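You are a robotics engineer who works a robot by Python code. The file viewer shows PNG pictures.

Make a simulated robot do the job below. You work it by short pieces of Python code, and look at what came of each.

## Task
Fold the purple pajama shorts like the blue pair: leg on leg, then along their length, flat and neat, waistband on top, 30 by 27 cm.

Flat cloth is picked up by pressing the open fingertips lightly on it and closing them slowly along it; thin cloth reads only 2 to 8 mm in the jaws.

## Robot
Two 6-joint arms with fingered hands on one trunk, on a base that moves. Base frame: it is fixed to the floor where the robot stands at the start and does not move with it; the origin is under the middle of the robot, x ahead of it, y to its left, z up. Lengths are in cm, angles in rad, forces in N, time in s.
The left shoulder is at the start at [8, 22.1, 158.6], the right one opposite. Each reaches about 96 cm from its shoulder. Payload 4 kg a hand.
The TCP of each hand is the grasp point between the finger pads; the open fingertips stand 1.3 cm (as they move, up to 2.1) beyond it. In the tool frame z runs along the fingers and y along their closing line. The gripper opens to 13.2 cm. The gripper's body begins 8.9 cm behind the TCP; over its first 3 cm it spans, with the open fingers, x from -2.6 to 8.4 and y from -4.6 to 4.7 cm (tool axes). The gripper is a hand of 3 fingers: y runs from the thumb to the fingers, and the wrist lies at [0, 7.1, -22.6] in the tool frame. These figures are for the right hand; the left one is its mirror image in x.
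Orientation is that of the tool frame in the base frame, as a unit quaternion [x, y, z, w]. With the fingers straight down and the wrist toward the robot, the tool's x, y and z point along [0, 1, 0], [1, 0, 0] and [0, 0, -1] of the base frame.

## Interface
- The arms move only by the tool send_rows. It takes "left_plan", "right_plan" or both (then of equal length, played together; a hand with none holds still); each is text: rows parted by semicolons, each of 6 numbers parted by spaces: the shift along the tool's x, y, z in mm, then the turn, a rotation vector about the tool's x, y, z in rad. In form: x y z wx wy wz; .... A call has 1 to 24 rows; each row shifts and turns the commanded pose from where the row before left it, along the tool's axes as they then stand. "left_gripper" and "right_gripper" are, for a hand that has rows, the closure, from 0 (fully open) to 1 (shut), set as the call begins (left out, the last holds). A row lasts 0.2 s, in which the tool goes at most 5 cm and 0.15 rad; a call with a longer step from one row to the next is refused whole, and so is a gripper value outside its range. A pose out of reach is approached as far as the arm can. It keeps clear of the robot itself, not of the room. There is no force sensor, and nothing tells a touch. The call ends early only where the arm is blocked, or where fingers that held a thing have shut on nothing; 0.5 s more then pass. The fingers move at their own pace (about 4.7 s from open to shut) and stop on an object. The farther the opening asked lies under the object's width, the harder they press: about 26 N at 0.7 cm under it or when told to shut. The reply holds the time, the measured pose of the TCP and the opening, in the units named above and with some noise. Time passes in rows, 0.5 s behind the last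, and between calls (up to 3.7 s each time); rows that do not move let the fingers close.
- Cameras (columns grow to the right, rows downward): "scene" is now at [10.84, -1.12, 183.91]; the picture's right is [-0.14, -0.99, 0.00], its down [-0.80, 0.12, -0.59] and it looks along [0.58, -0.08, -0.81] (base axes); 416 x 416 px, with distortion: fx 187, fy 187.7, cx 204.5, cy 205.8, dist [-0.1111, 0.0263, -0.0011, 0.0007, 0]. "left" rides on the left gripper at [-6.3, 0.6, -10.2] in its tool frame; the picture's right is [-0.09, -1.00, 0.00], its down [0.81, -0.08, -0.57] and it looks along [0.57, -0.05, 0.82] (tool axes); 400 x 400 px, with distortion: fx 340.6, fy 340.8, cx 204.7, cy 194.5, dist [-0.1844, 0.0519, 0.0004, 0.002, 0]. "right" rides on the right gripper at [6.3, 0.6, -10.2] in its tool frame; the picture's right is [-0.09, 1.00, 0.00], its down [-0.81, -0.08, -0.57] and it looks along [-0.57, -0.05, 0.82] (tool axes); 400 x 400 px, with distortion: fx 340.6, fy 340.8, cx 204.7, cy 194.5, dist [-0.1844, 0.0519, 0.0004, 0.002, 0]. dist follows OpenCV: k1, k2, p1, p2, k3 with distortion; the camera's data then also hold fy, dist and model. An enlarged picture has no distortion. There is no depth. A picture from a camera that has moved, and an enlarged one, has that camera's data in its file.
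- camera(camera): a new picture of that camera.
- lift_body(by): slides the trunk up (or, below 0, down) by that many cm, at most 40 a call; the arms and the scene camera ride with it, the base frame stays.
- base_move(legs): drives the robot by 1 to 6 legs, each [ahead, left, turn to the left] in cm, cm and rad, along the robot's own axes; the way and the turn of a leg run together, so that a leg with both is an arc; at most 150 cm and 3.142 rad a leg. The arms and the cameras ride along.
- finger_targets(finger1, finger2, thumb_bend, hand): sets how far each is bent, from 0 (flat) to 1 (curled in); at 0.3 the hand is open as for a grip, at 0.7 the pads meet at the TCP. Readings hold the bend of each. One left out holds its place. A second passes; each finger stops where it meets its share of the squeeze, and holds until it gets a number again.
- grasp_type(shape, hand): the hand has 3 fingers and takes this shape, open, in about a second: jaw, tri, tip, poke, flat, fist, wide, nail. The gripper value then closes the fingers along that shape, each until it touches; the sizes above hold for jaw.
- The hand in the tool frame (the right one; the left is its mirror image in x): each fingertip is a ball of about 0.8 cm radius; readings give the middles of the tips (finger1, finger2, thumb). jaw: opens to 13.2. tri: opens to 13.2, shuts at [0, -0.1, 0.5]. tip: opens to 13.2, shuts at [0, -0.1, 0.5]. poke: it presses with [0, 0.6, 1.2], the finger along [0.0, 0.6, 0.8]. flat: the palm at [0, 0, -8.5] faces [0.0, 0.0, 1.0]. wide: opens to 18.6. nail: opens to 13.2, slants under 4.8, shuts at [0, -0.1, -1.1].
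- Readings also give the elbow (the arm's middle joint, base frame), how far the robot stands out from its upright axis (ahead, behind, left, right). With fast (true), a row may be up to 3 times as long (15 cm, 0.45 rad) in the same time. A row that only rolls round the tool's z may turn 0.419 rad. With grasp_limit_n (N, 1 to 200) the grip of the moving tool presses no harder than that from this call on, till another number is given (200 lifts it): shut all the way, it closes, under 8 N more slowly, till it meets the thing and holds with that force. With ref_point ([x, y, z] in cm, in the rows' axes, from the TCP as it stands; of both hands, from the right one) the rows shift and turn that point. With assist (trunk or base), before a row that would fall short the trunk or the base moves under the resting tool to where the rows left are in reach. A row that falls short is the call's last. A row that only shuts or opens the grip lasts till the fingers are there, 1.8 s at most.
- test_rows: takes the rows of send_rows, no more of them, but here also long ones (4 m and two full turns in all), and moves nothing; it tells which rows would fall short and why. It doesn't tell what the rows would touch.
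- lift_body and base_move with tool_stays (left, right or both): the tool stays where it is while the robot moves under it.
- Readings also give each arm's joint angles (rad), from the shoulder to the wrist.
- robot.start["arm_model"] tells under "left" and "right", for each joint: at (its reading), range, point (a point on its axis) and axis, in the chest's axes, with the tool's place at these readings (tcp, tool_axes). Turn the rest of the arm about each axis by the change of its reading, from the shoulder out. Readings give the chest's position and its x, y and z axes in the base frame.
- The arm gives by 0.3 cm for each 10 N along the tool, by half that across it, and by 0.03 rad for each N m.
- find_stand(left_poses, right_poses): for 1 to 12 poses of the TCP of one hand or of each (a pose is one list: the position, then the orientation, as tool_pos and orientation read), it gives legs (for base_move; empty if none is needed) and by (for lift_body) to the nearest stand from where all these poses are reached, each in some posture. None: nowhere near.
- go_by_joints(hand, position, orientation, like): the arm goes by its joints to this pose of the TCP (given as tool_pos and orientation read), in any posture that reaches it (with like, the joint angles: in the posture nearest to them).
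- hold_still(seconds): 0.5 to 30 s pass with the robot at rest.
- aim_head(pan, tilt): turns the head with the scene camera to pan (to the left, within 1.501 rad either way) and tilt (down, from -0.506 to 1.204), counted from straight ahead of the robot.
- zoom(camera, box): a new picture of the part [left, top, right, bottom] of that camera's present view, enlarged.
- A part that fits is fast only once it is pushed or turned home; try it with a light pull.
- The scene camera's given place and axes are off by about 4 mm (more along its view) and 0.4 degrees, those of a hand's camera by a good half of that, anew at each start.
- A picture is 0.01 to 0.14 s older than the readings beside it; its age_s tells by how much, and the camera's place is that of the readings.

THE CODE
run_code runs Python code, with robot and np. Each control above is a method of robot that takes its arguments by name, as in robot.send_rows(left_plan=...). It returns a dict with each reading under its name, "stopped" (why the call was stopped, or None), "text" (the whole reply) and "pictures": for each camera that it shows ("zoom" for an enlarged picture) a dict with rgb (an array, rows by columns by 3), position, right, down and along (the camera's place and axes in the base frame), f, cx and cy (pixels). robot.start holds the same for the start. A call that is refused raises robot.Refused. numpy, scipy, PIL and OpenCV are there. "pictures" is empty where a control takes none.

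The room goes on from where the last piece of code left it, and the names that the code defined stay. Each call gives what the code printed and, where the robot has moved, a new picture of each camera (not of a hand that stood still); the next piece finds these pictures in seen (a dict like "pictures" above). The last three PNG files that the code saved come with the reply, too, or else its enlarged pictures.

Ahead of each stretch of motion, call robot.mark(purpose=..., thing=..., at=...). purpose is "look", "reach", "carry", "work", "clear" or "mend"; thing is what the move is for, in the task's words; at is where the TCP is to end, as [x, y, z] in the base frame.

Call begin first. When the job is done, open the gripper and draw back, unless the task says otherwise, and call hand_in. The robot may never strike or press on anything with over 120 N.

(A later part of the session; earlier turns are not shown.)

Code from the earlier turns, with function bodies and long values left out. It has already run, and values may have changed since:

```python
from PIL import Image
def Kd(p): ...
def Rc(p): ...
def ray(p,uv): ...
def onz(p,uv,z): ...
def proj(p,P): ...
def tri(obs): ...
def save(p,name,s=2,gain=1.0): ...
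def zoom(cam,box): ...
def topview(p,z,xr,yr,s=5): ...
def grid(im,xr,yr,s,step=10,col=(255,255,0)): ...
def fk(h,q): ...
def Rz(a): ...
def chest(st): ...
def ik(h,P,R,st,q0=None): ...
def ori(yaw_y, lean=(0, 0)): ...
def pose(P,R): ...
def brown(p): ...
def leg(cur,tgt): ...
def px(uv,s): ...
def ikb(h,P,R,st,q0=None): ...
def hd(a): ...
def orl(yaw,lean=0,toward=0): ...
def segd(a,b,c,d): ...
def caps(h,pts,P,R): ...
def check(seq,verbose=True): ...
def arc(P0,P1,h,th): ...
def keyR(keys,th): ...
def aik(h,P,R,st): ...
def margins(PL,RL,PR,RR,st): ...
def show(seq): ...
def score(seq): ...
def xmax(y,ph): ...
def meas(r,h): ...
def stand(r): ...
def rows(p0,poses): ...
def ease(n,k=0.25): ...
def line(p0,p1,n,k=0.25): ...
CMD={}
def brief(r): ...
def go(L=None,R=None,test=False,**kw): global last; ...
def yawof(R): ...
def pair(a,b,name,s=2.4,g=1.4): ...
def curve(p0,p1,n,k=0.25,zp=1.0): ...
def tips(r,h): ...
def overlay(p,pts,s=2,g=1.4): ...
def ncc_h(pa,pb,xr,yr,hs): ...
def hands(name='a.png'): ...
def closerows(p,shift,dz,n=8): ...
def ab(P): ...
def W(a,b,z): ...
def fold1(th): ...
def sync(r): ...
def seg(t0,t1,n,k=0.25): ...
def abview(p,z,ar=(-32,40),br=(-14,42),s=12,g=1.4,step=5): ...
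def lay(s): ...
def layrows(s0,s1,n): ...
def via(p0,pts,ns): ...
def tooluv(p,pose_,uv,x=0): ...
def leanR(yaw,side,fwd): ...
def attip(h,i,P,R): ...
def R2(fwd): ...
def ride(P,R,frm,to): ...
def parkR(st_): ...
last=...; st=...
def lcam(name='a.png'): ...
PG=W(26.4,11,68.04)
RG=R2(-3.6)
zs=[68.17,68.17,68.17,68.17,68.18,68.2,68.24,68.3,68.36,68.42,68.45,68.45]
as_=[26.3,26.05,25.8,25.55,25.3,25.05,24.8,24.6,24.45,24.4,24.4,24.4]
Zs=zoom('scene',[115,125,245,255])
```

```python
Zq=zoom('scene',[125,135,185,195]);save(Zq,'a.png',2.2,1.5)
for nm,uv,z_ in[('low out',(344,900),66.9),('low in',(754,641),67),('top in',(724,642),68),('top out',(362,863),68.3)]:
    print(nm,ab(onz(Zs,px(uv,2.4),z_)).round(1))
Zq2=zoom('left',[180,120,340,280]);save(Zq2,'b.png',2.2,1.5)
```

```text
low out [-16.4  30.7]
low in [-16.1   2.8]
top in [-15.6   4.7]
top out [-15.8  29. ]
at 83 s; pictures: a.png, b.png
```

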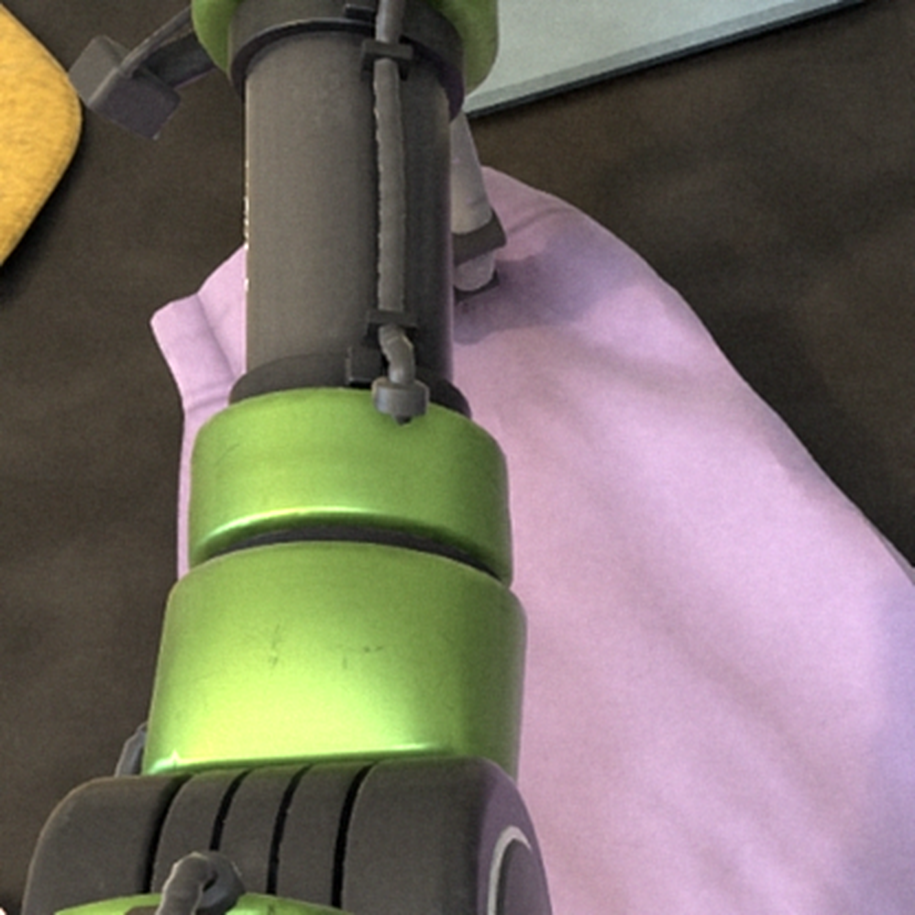

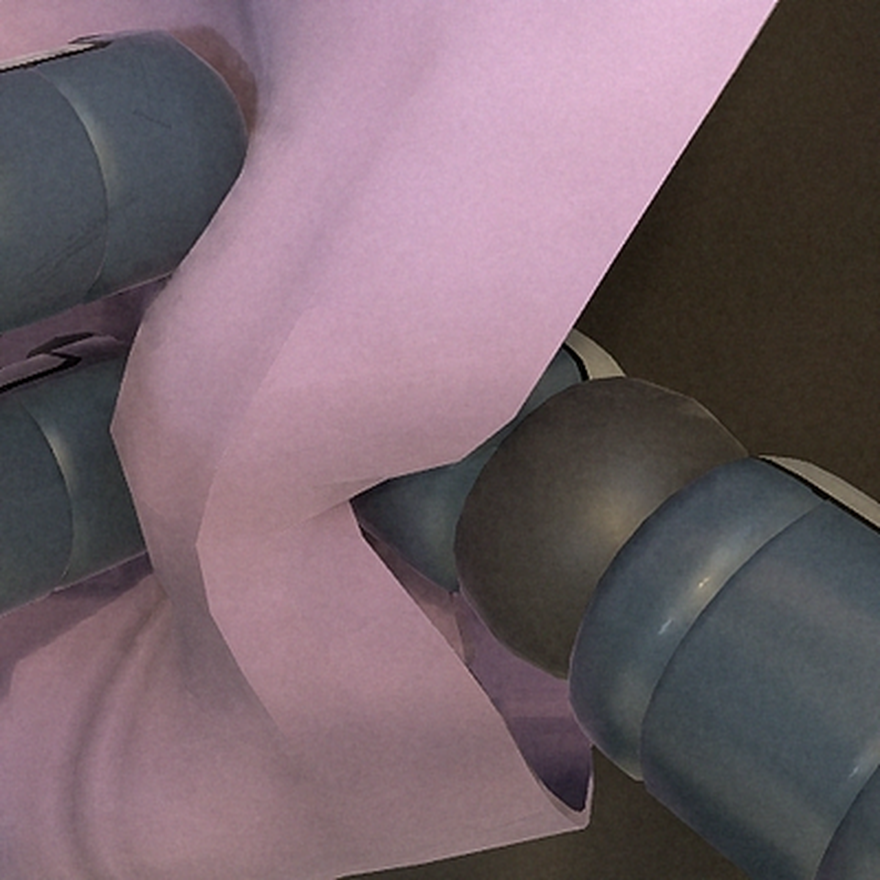

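```python
r=go(line(CMD['left'],(W(25.5,10.2,83),R2(14)),8))
L24=lcam()
Zs=zoom('scene',[110,110,240,240]);save(Zs,'b.png',2.4,1.2)
```

```text
t 85.7 stopped None stand (40.85, 1.91, -0.879, 113.07)
  left [127.48 -10.21  82.86] err [ 0.02 -0.07 -0.14] [0.001 0.004 0.   ] open 0.7 [[-1.28, 0.25, 0.5], [1.21, 0.25, 0.4], [0.0, -1.57, 0.16]] [0.72, 0.73, 0.64] [0.476, 0.689, 0.0, 1.499, -0.476, -1.363, -2.66]
  right [ 62.6  -56.54  81.78] err [ 0.02 -0.03 -0.15] [0. 0. 0.] open 4.48 [[1.12, 3.11, 0.45], [-1.16, 2.96, 0.56], [0.05, -3.27, 0.42]] [0.56, 0.57, 0.57] [0.141, 0.271, 0.0, 2.147, 0.805, -1.85, 1.688]
at 86 s; pictures: scene, left, a.png, b.png
```

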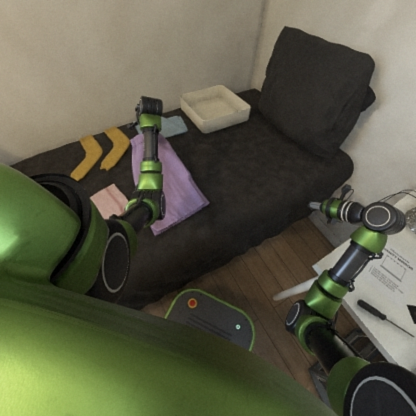

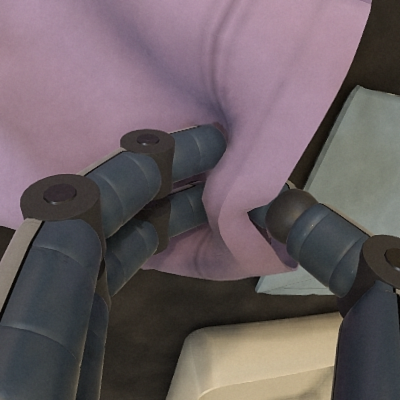

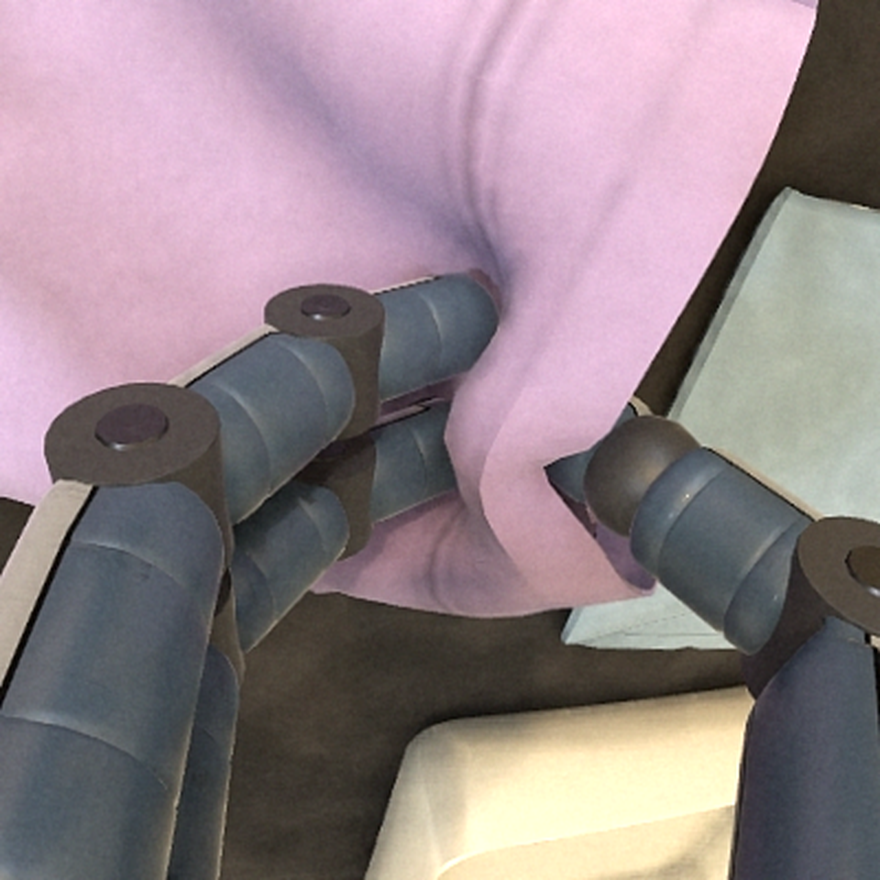

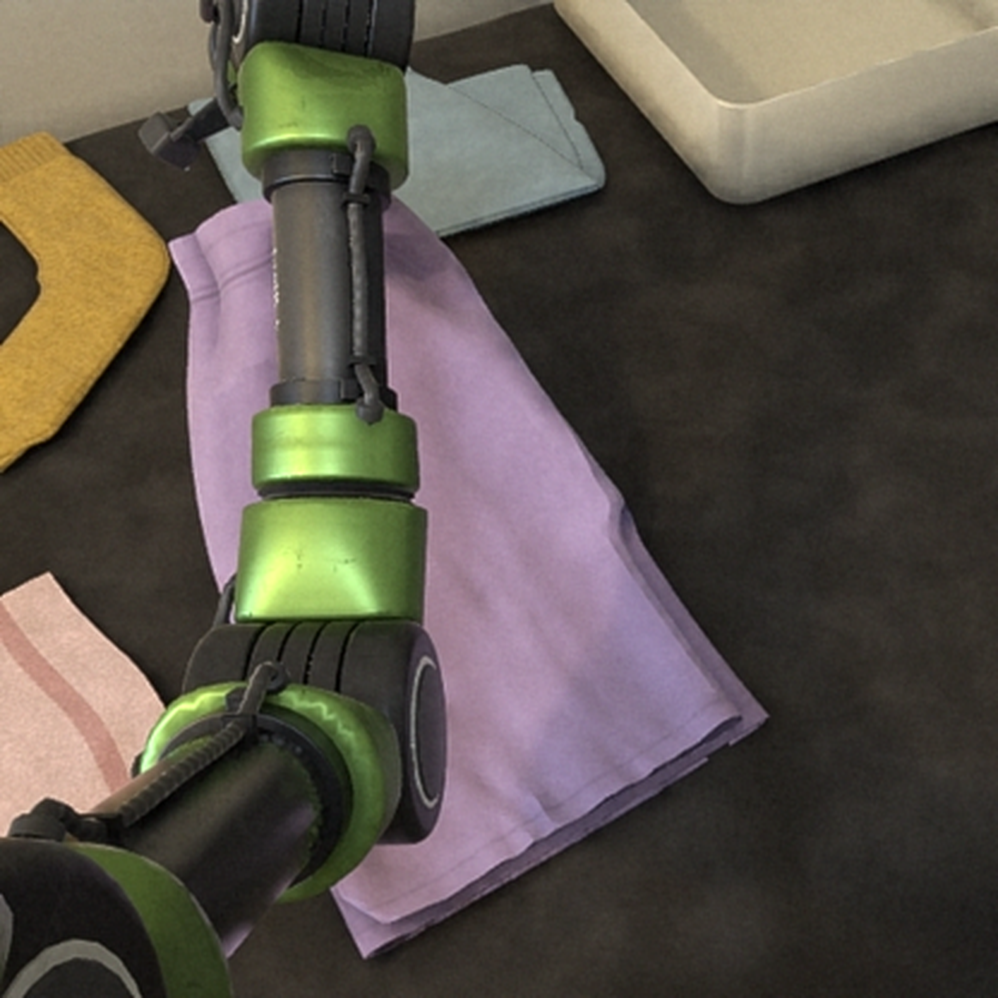

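```python
for nm,uv,z_ in[('low out',(365,958),66.9),('low in',(769,716),67),('top in',(742,716),68),('top out',(380,923),68.3),('crotch',(622,503),68)]:
    print(nm,ab(onz(Zs,px(uv,2.4),z_)).round(1))
Image.fromarray(abview(Zs,67.3)).save('a.png')
```

```text
low out [-12.8  30.2]
low in [-12.9   2.2]
top in [-12.4   3.9]
top out [-12.2  28.5]
crotch [6.5 0.4]
at 86 s; pictures: a.png
```

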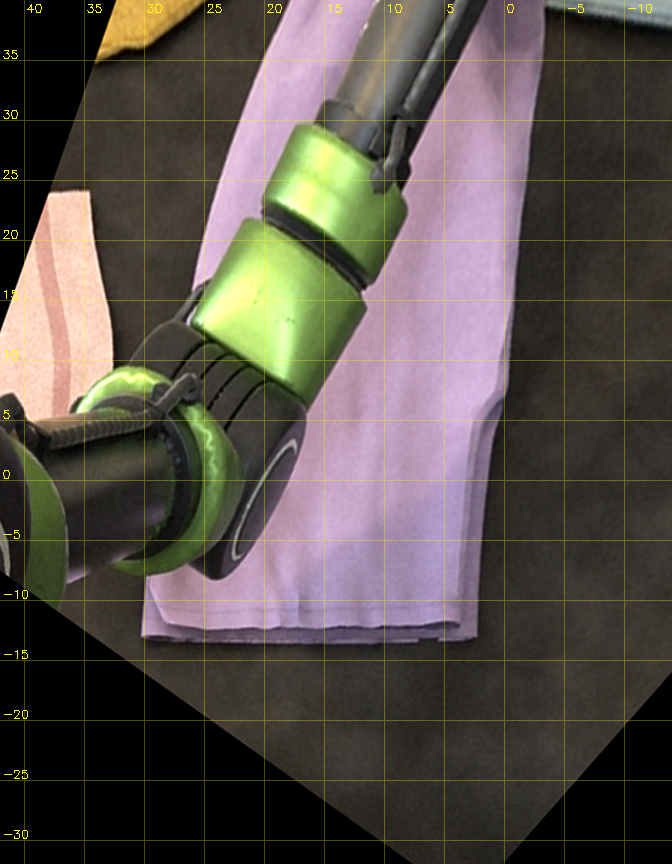

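```python
from scipy.interpolate import CubicSpline
def spl(keys,n,k=0.2):
    K=np.array(keys,float);d=np.r_[0,np.cumsum(np.linalg.norm(np.diff(K[:,:3],axis=0),axis=1))];cs=CubicSpline(d,K,bc_type='natural')
    return [(W(*cs(d[-1]*min(s,1))[:3]),R2(cs(d[-1]*min(s,1))[3])) for s in ease(n,k)]
keys=[(25.5,10.2,83,14),(19,10,87.3,20),(12,9.9,89.3,27),(6,9.8,87.8,33),(-1,9.8,82.3,41),(-9,9.8,75.8,49)]
Lp=spl(keys,22)
full=Lp[1::3]+[(W(-15.5,9.8,70.7),R2(55)),(W(-22,9.8,76),R2(55))]
show([(*a,*CMD['right'],st) for a in full])
t=go(Lp+line(Lp[-1],(W(-15.5,9.8,70.7),R2(55)),2,0),test=True)
if 'every row is in reach' in t['text']:
    r=go(Lp)
    L25=lcam();Zs=zoom('scene',[120,130,240,250]);save(Zs,'b.png',2.4,1.2)
    Image.fromarray(abview(Zs,67.8)).save('c.png')
```

```text
L r15.9 j0.33 [ 0.5  0.7  1.6 -0.5 -1.4 -2.7] [87. -1. 86.] |R r31.1 j0.16 [ 0.1  0.3  2.1  0.8 -1.9  1.7] [ 36. -30.  78.] gap 44 tr 9
L r21.1 j0.31 [ 0.4  0.6  1.8 -0.6 -1.5 -2.7] [84. -2. 84.] |R r31.1 j0.16 [ 0.1  0.3  2.1  0.8 -1.9  1.7] [ 36. -30.  78.] gap 42 tr 9
L r27.0 j0.31 [ 0.3  0.5  2.  -0.7 -1.5 -2.7] [80. -2. 82.] |R r31.1 j0.16 [ 0.1  0.3  2.1  0.8 -1.9  1.7] [ 36. -30.  78.] gap 39 tr 9
L r31.5 j0.38 [ 0.1  0.3  2.2 -0.9 -1.5 -2.6] [74. -1. 79.] |R r31.1 j0.16 [ 0.1  0.3  2.1  0.8 -1.9  1.7] [ 36. -30.  78.] gap 36 tr 9
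L r33.2 j0.35 [-0.   0.1  2.2 -1.1 -1.4 -2.4] [69.  3. 77.] |R r31.1 j0.16 [ 0.1  0.3  2.1  0.8 -1.9  1.7] [ 36. -30.  78.] gap 33 tr 7
L r32.4 j0.38 [-0.2 -0.   2.2 -1.3 -1.4 -2.2] [65.  7. 76.] |R r31.1 j0.16 [ 0.1  0.3  2.1  0.8 -1.9  1.7] [ 36. -30.  78.] gap 28 tr 6
L r30.3 j0.44 [-0.4 -0.1  2.1 -1.5 -1.5 -2. ] [63. 10. 75.] |R r31.1 j0.16 [ 0.1  0.3  2.1  0.8 -1.9  1.7] [ 36. -30.  78.] gap 25 tr 6
L r24.3 j0.33 [-0.6 -0.2  1.9 -1.7 -1.7 -1.8] [63. 12. 75.] |R r31.1 j0.16 [ 0.1  0.3  2.1  0.8 -1.9  1.7] [ 36. -30.  78.] gap 18 tr 6
L r27.1 j0.17 [-0.8 -0.1  2.  -1.8 -1.8 -1.9] [63. 10. 75.] |R r31.1 j0.16 [ 0.1  0.3  2.1  0.8 -1.9  1.7] [ 36. -30.  78.] gap 12 tr 4
every row is in reach
left fingertips at the last pose, as now bent (base frame): [[87.4, -16.9, 70.1], [87.7, -19.3, 70.1], [88.3, -17.9, 71.6]]
t 90.7 stopped None stand (40.85, 1.91, -0.879, 113.08)
  left [ 93.61 -16.91  75.7 ] err [-0.03  0.03 -0.1 ] [ 0.003  0.004 -0.003] open 0.68 [[-1.23, 0.08, 0.45], [1.2, 0.01, 0.38], [-0.01, -1.59, 0.21]] [0.73, 0.73, 0.64] [-0.396, -0.122, 0.0, 2.096, -1.508, -1.477, -1.981]
  right [ 62.54 -56.58  81.76] err [-0.04 -0.07 -0.17] [ 0.002 -0.001 -0.001] open 4.48 [[1.12, 3.11, 0.45], [-1.16, 2.96, 0.56], [0.05, -3.27, 0.42]] [0.56, 0.57, 0.57] [0.141, 0.271, 0.0, 2.143, 0.803, -1.85, 1.688]
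at 91 s; pictures: scene, left, a.png, b.png, c.png
```

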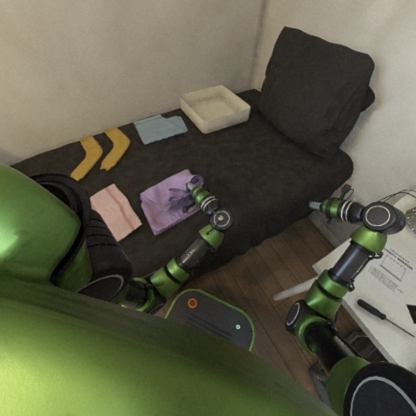

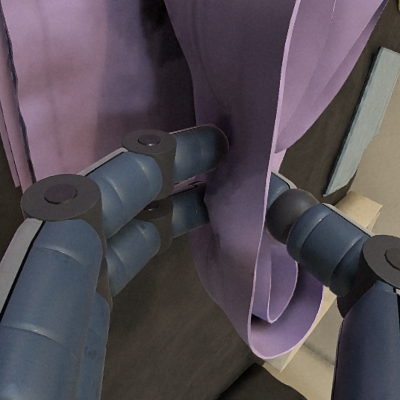

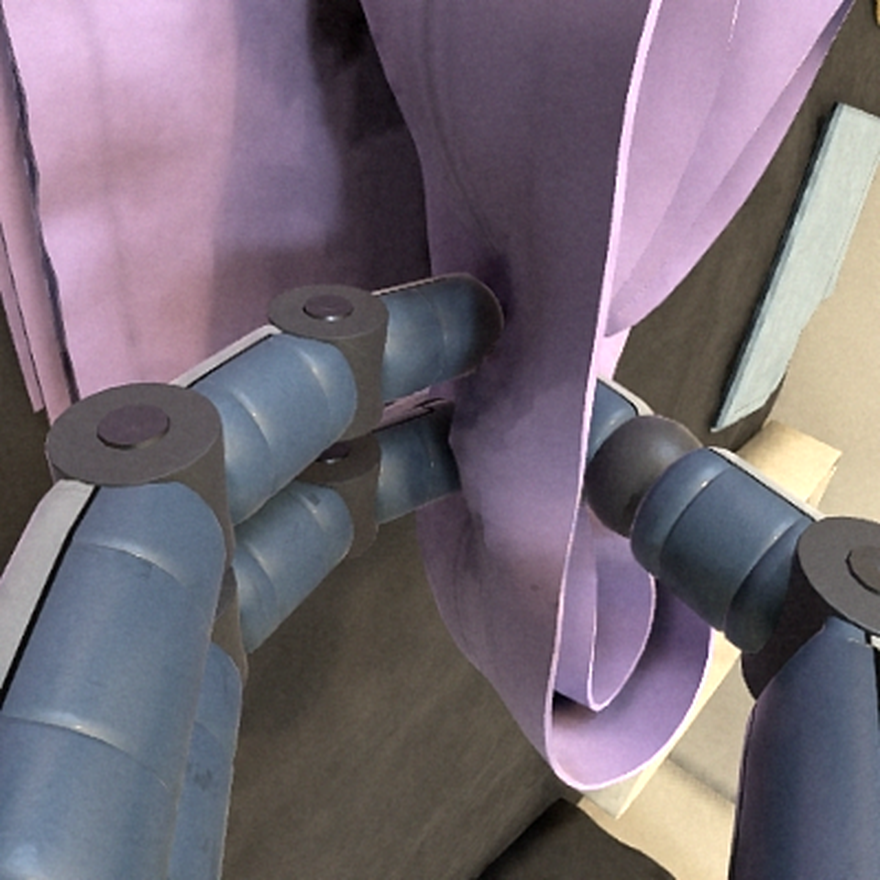

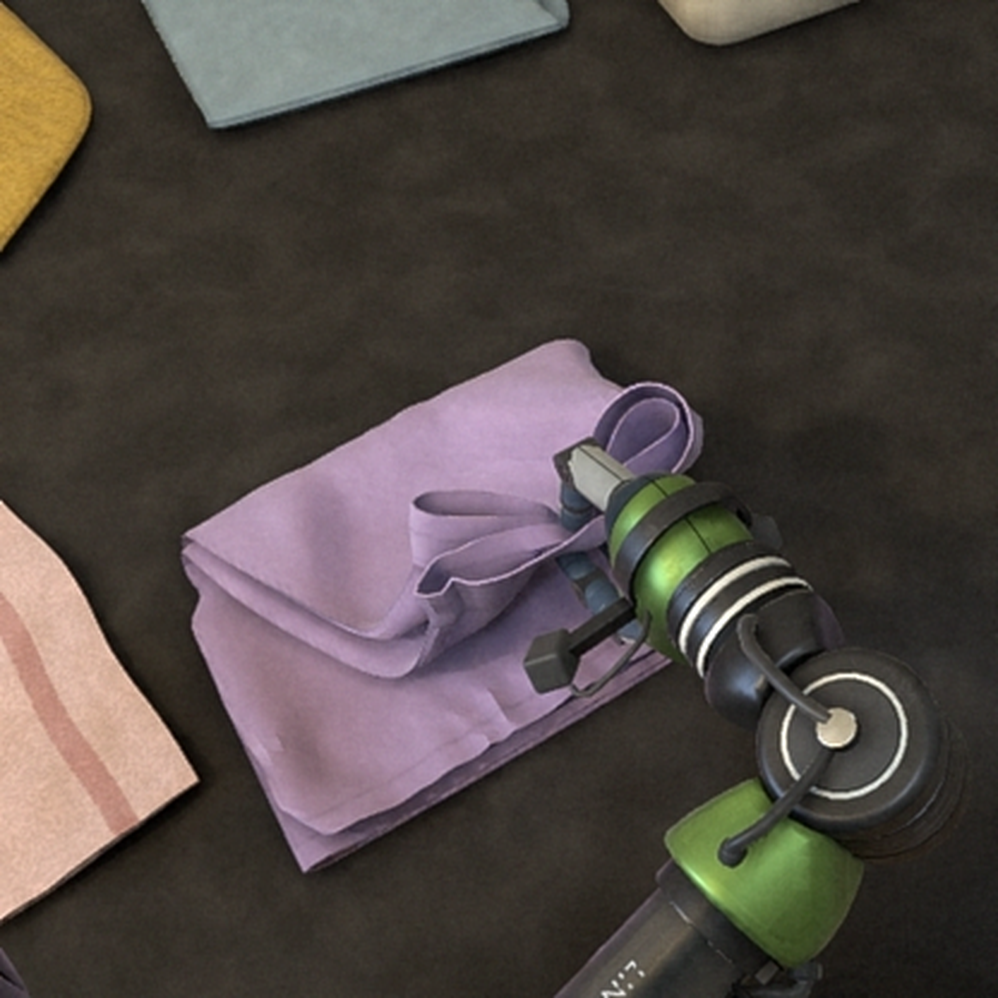

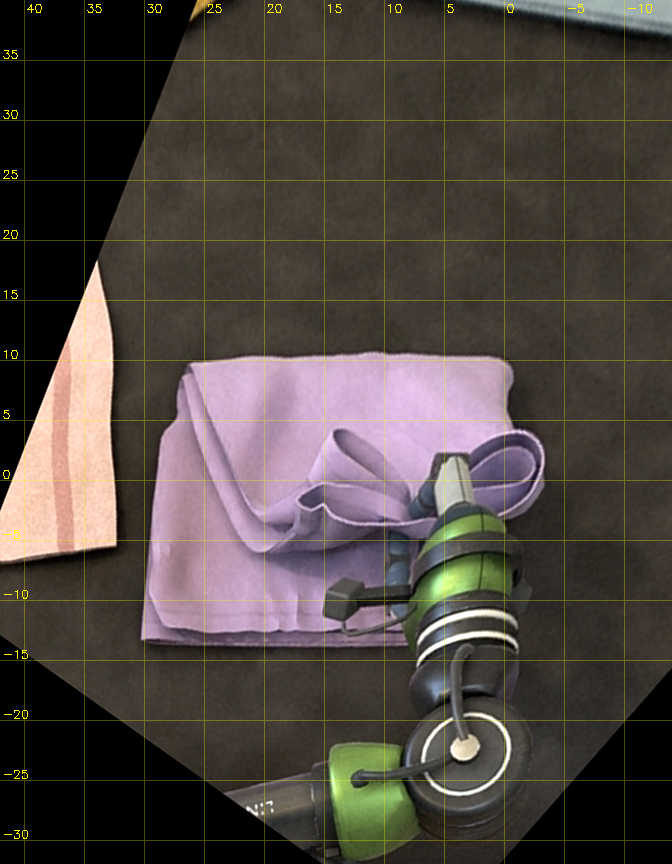

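```python
Lp=line(CMD['left'],(W(-15.2,9.9,71.2),R2(58)),7)
t=go(Lp,test=True)
if 'every row is in reach' in t['text']:
    r=go(Lp);print(tips(last,'left').round(2))
    L26=lcam();Zs=zoom('scene',[120,130,240,250]);save(Zs,'b.png',2.4,1.2)
    Image.fromarray(abview(Zs,68.5)).save('c.png')
```

```text
every row is in reach
left fingertips at the last pose, as now bent (base frame): [[87.7, -16.7, 70.7], [88.1, -19.1, 70.7], [88.6, -17.8, 72.3]]
t 93.3 stopped None stand (40.85, 1.91, -0.879, 113.07)
  left [ 87.58 -17.97  71.03] err [ 0.05  0.02 -0.17] [ 0.003 -0.002 -0.005] open 0.68 [[-1.28, 0.07, 0.31], [1.2, 0.01, 0.38], [-0.01, -1.59, 0.21]] [0.73, 0.73, 0.64] [-0.625, -0.161, 0.0, 1.887, -1.731, -1.663, -1.744]
  right [ 62.53 -56.59  81.76] err [-0.05 -0.08 -0.17] [ 0.002 -0.001 -0.001] open 4.48 [[1.12, 3.11, 0.45], [-1.16, 2.96, 0.56], [0.05, -3.27, 0.42]] [0.56, 0.57, 0.57] [0.141, 0.271, 0.0, 2.143, 0.803, -1.85, 1.688]
[[ 87.57 -16.67  70.81]
 [ 88.11 -19.09  70.82]
 [ 88.58 -17.78  72.27]]
at 93 s; pictures: scene, left, a.png, b.png, c.png
```

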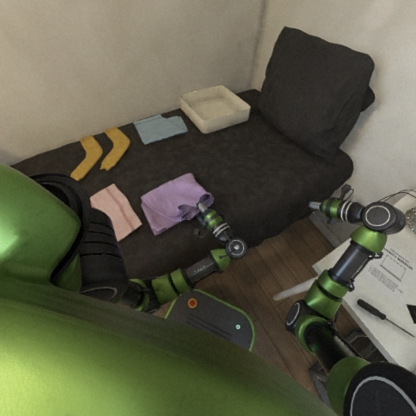

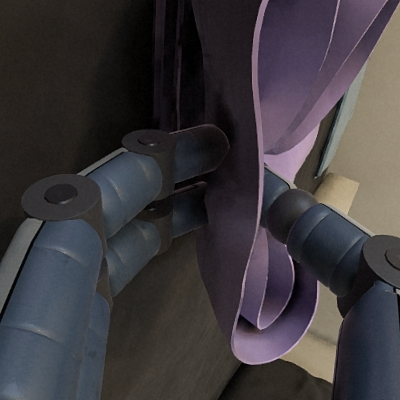

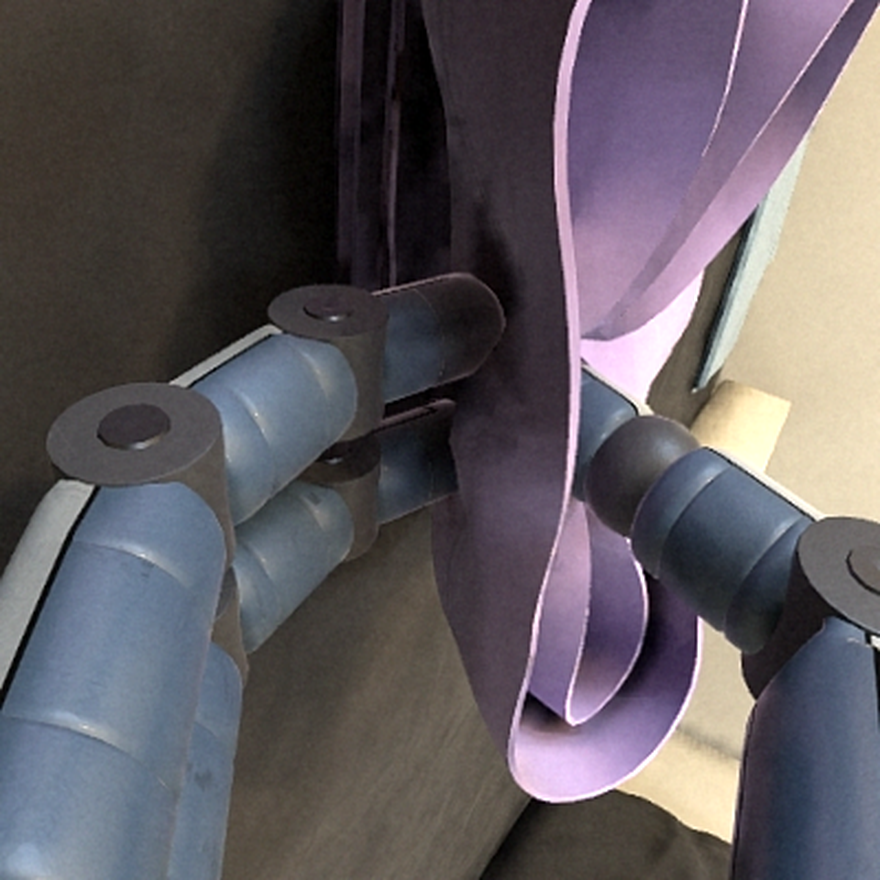

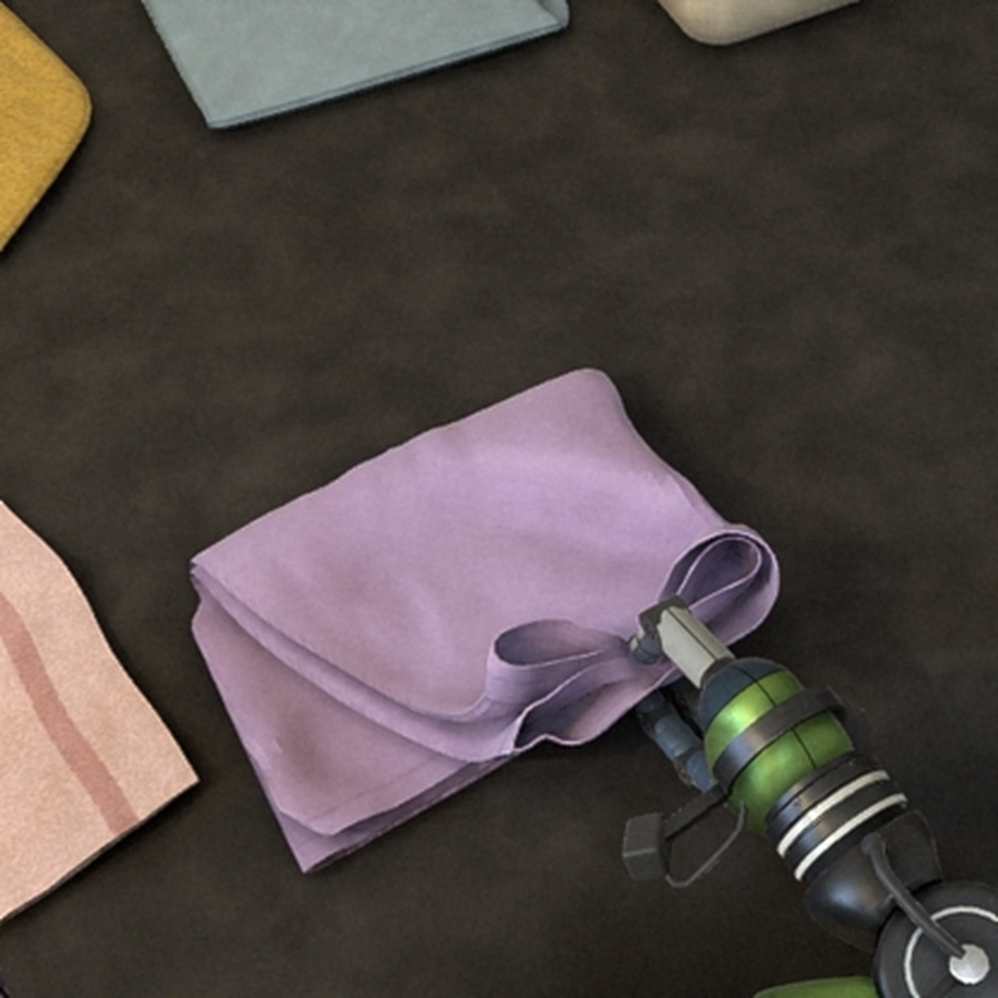

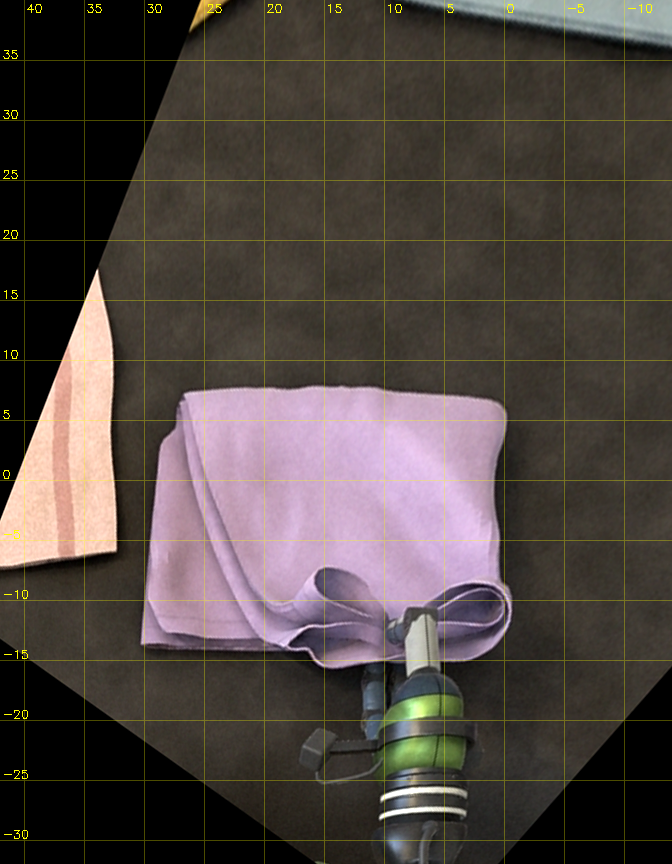

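```python
robot.mark(purpose='clear',thing='waistband of the purple pajama shorts',at=W(-25,9.9,74).tolist())
Lp=via(CMD['left'],[(W(-15.7,9.9,71.2),R2(58)),(W(-20,9.9,70.2),R2(44)),(W(-24,9.9,69.9),R2(34)),(W(-25,9.9,75),R2(28))],[5,5,4,4])
show([(*a,*CMD['right'],st) for a in Lp[4::4]+[Lp[-1]]])
t=go(Lp,test=True)
if 'every row is in reach' in t['text']:
    r=go(Lp,left_gripper=0.77);print(tips(last,'left').round(2))
    L27=lcam();Zs=zoom('scene',[120,130,240,250]);save(Zs,'b.png',2.4,1.2)
    Image.fromarray(abview(Zs,68.2)).save('c.png')
```

```text
L r23.8 j0.32 [-0.6 -0.2  1.9 -1.7 -1.7 -1.7] [63. 12. 75.] |R r31.1 j0.16 [ 0.1  0.3  2.1  0.8 -1.9  1.7] [ 36. -30.  78.] gap 18 tr 6
L r26.2 j0.23 [-0.7 -0.1  2.  -1.6 -1.8 -1.8] [63. 11. 75.] |R r31.1 j0.16 [ 0.1  0.3  2.1  0.8 -1.9  1.7] [ 36. -30.  78.] gap 16 tr 5
L r28.1 j0.13 [-0.8 -0.1  2.  -1.4 -1.9 -1.9] [63. 10. 75.] |R r31.1 j0.16 [ 0.1  0.3  2.1  0.8 -1.9  1.7] [ 36. -30.  78.] gap 14 tr 5
L r31.9 j0.05 [-0.7 -0.1  2.2 -1.4 -2.  -2. ] [63.  8. 75.] |R r31.1 j0.16 [ 0.1  0.3  2.1  0.8 -1.9  1.7] [ 36. -30.  78.] gap 14 tr 5
L r32.9 j0.03 [-0.7 -0.   2.2 -1.4 -2.  -2.1] [63.  7. 75.] |R r31.1 j0.16 [ 0.1  0.3  2.1  0.8 -1.9  1.7] [ 36. -30.  78.] gap 15 tr 5
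every row is in reach
left fingertips at the last pose, as now bent (base frame): [[77.9, -18.6, 74.4], [78.3, -20.9, 74.4], [79.5, -19.5, 75.4]]
t 98.0 stopped None stand (40.85, 1.91, -0.879, 113.07)
  left [ 78.02 -19.81  74.81] err [ 0.12  0.   -0.19] [ 0.002 -0.003 -0.002] open 3.05 [[-1.14, 2.4, 0.54], [1.2, 2.44, 0.54], [-0.05, -2.4, 0.41]] [0.6, 0.6, 0.61] [-0.738, -0.04, 0.0, 2.203, -1.367, -1.965, -2.077]
  right [ 62.52 -56.6   81.75] err [-0.06 -0.09 -0.18] [ 0.002 -0.001 -0.001] open 4.48 [[1.12, 3.11, 0.45], [-1.16, 2.96, 0.56], [0.05, -3.27, 0.42]] [0.56, 0.57, 0.57] [0.141, 0.271, 0.0, 2.143, 0.803, -1.85, 1.688]
[[ 75.98 -19.03  73.2 ]
 [ 76.38 -21.33  73.18]
 [ 80.28 -19.34  75.58]]
at 98 s; pictures: scene, left, a.png, b.png, c.png
```

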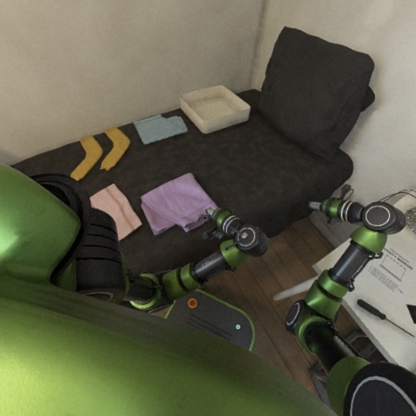

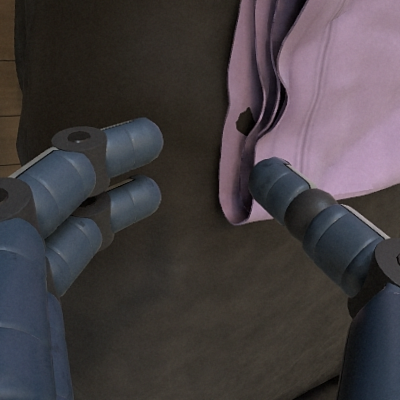

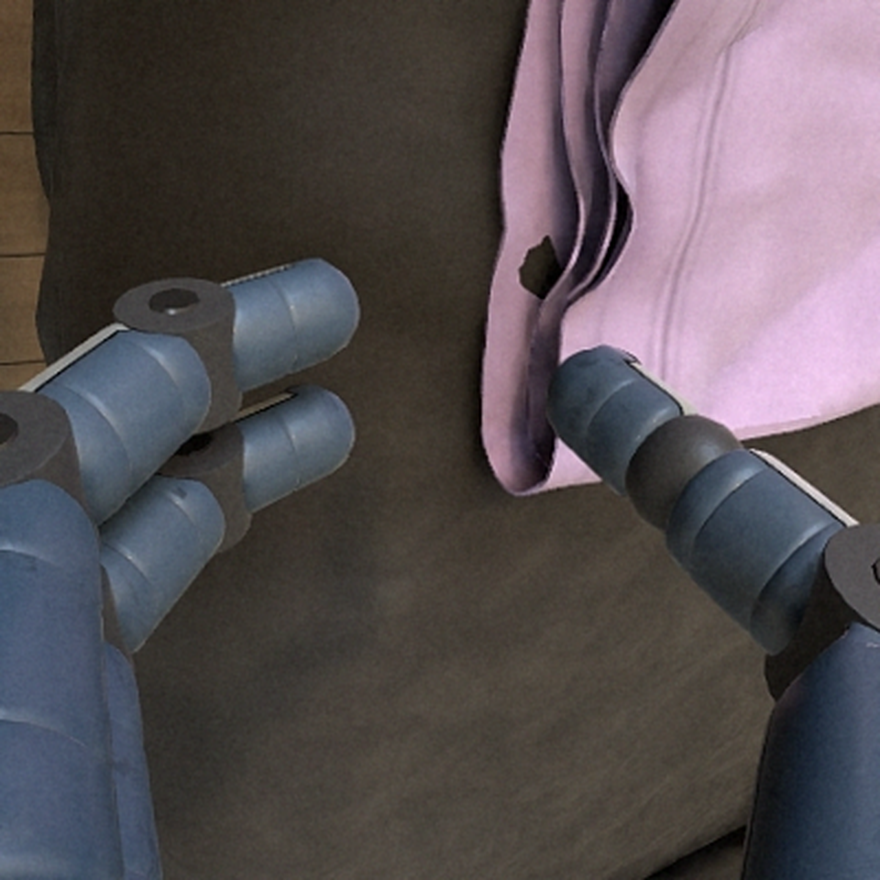

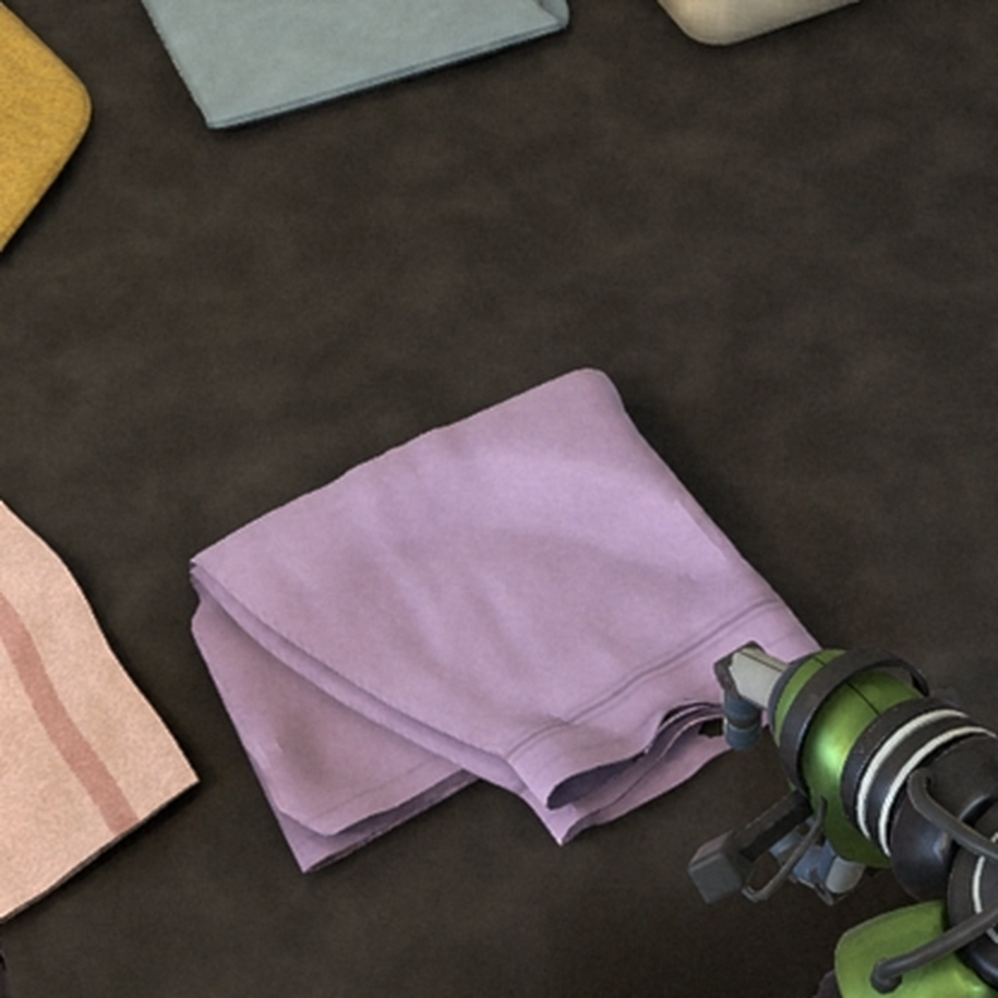

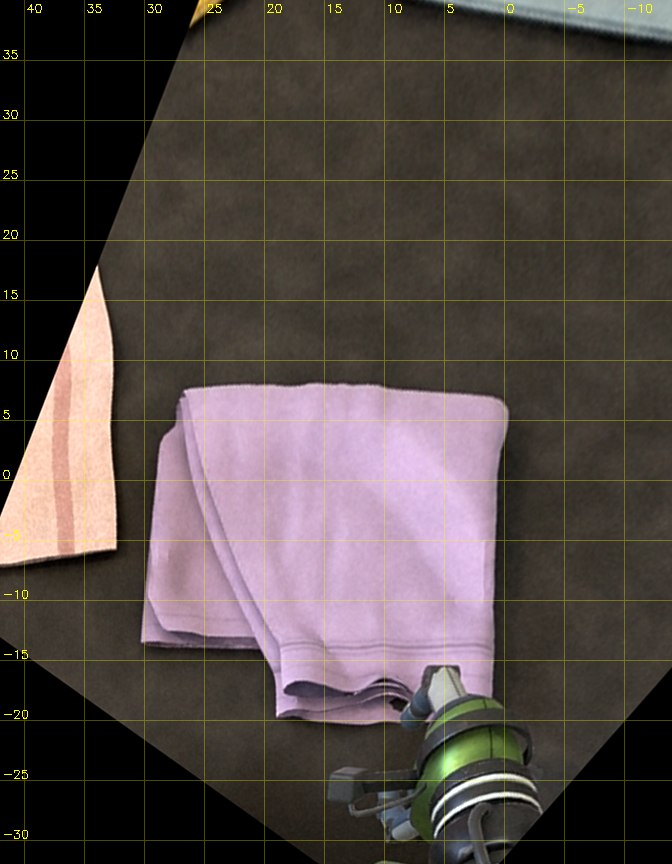

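```python
Zw=zoom('scene',[170,195,225,250]);save(Zw,'a.png',2.4,1.4)
Zl=zoom('left',[180,0,400,220]);save(Zl,'b.png',2.4,1.4)
Zf=zoom('scene',[135,165,215,245]);save(Zf,'c.png',2.4,1.4)
```

```text
at 98 s; pictures: a.png, b.png, c.png
```

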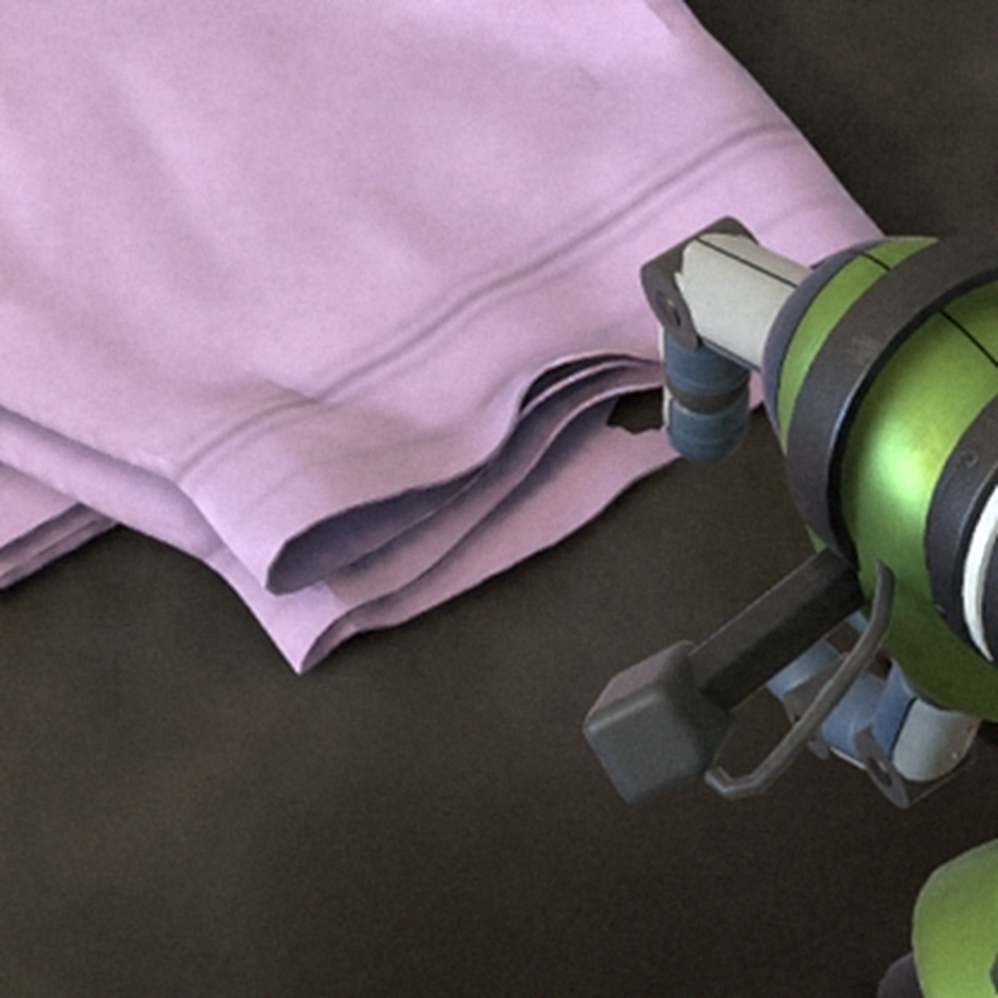

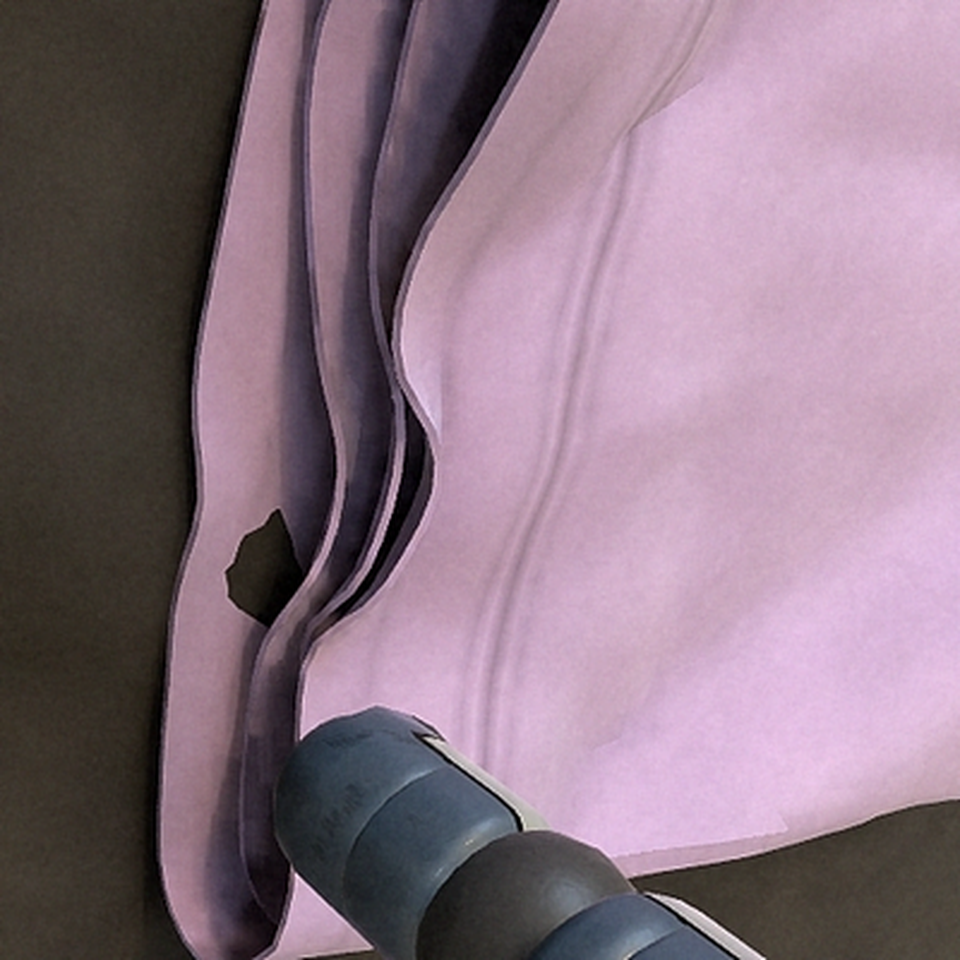

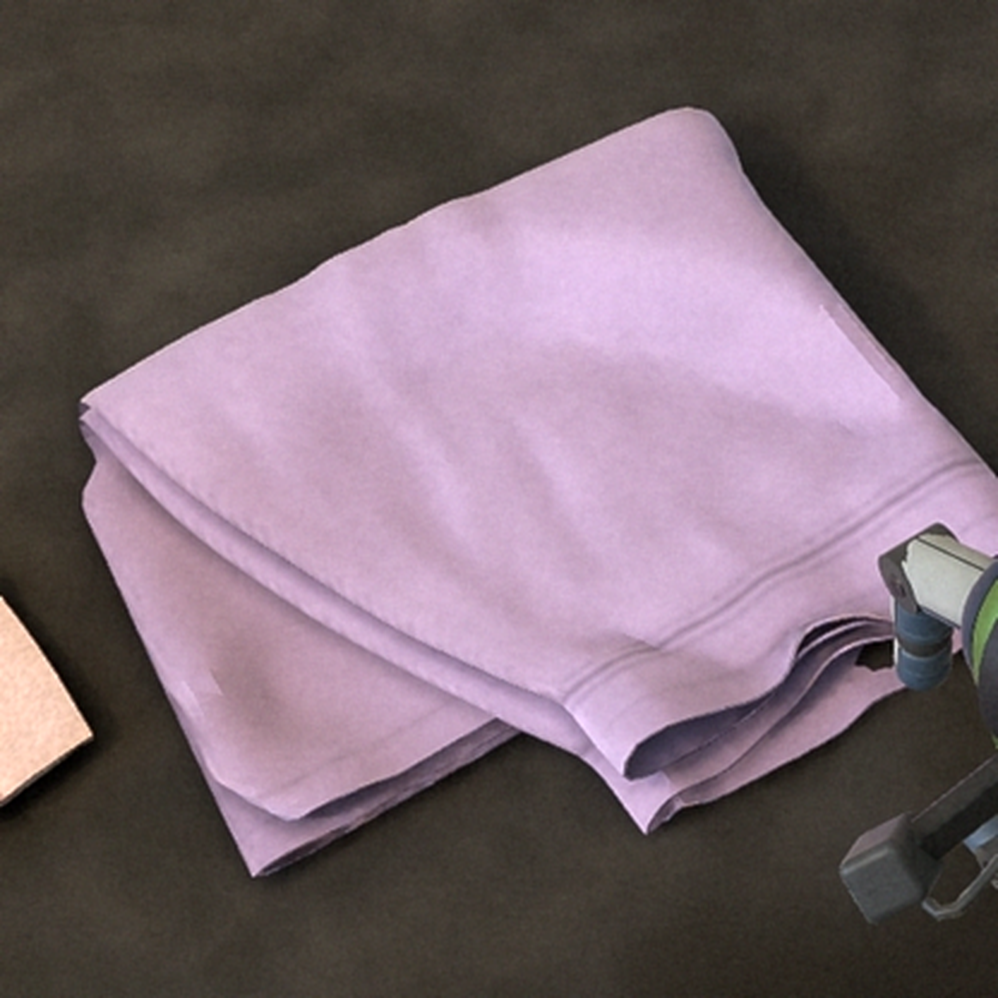

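```python
def curvematch(pa,ca,pb,cb):
    cb=np.array(cb,float);t=np.linspace(0,len(cb)-1,200);cbi=np.c_[np.interp(t,range(len(cb)),cb[:,0]),np.interp(t,range(len(cb)),cb[:,1])]
    for uv in ca:
        best=min((tri([(pa,px(uv,2.4)),(pb,px(w,2.4))]) for w in cbi),key=lambda x:x[1][0]+(0 if 66<x[0][2]<73 else 9))
        print(uv,ab(best[0]).round(1),'h',round(best[0][2]-66.7,1),best[1][0])
curvematch(Zl,[(553,3),(500,110),(440,205),(400,320),(437,465),(410,545)],Zw,[(283,545),(320,518),(400,494),(470,472),(505,440),(520,395),(545,370),(590,353),(660,362)])
for nm,o in {'hole':[(Zl,px((228,575),2.4)),(Zw,px((637,433),2.4))],'crease':[(Zl,px((632,130),2.4)),(Zw,px((318,401),2.4))]}.items():
    X,e=tri(o);print(nm,ab(X).round(1),round(X[2]-66.7,1),e)
# far silhouette seen from the low left-camera views
for p,uvs in((L26,[(700,270),(690,320),(650,385)]),):
    for uv in uvs:
        o,v=ray(p,px(uv,2.2));print([(ab(o+v*t).round(1).tolist(),round((o+v*t)[2]-66.7,1)) for t in(22,27,32,36)])
```

```text
(553, 3) [-18.9  16. ] h 5.2 0.0
(500, 110) [-19.  15.] h 5.0 0.0
(440, 205) [-18.9  14. ] h 4.3 0.01
(400, 320) [-18.5  12.5] h 3.5 0.0
(437, 465) [-17.6  10.7] h 3.8 0.0
(410, 545) [-17.9   9.7] h 3.9 0.0
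hole [-20.    9.4] 3.0 [0.3, 0.3]
crease [-14.6  14.8] 2.6 [0.25, 0.25]
[([-3.7, 8.7], np.float64(5.6)), ([0.9, 7.0], np.float64(4.7)), ([5.6, 5.3], np.float64(3.9)), ([9.3, 4.0], np.float64(3.2))]
[([-4.2, 7.4], np.float64(5.7)), ([0.3, 5.4], np.float64(5.0)), ([4.8, 3.4], np.float64(4.2)), ([8.4, 1.8], np.float64(3.5))]
[([-5.2, 5.6], np.float64(5.3)), ([-0.9, 3.1], np.float64(4.4)), ([3.4, 0.7], np.float64(3.6)), ([6.8, -1.2], np.float64(2.9))]
at 98 s; pictures: none, as the robot has not moved
```

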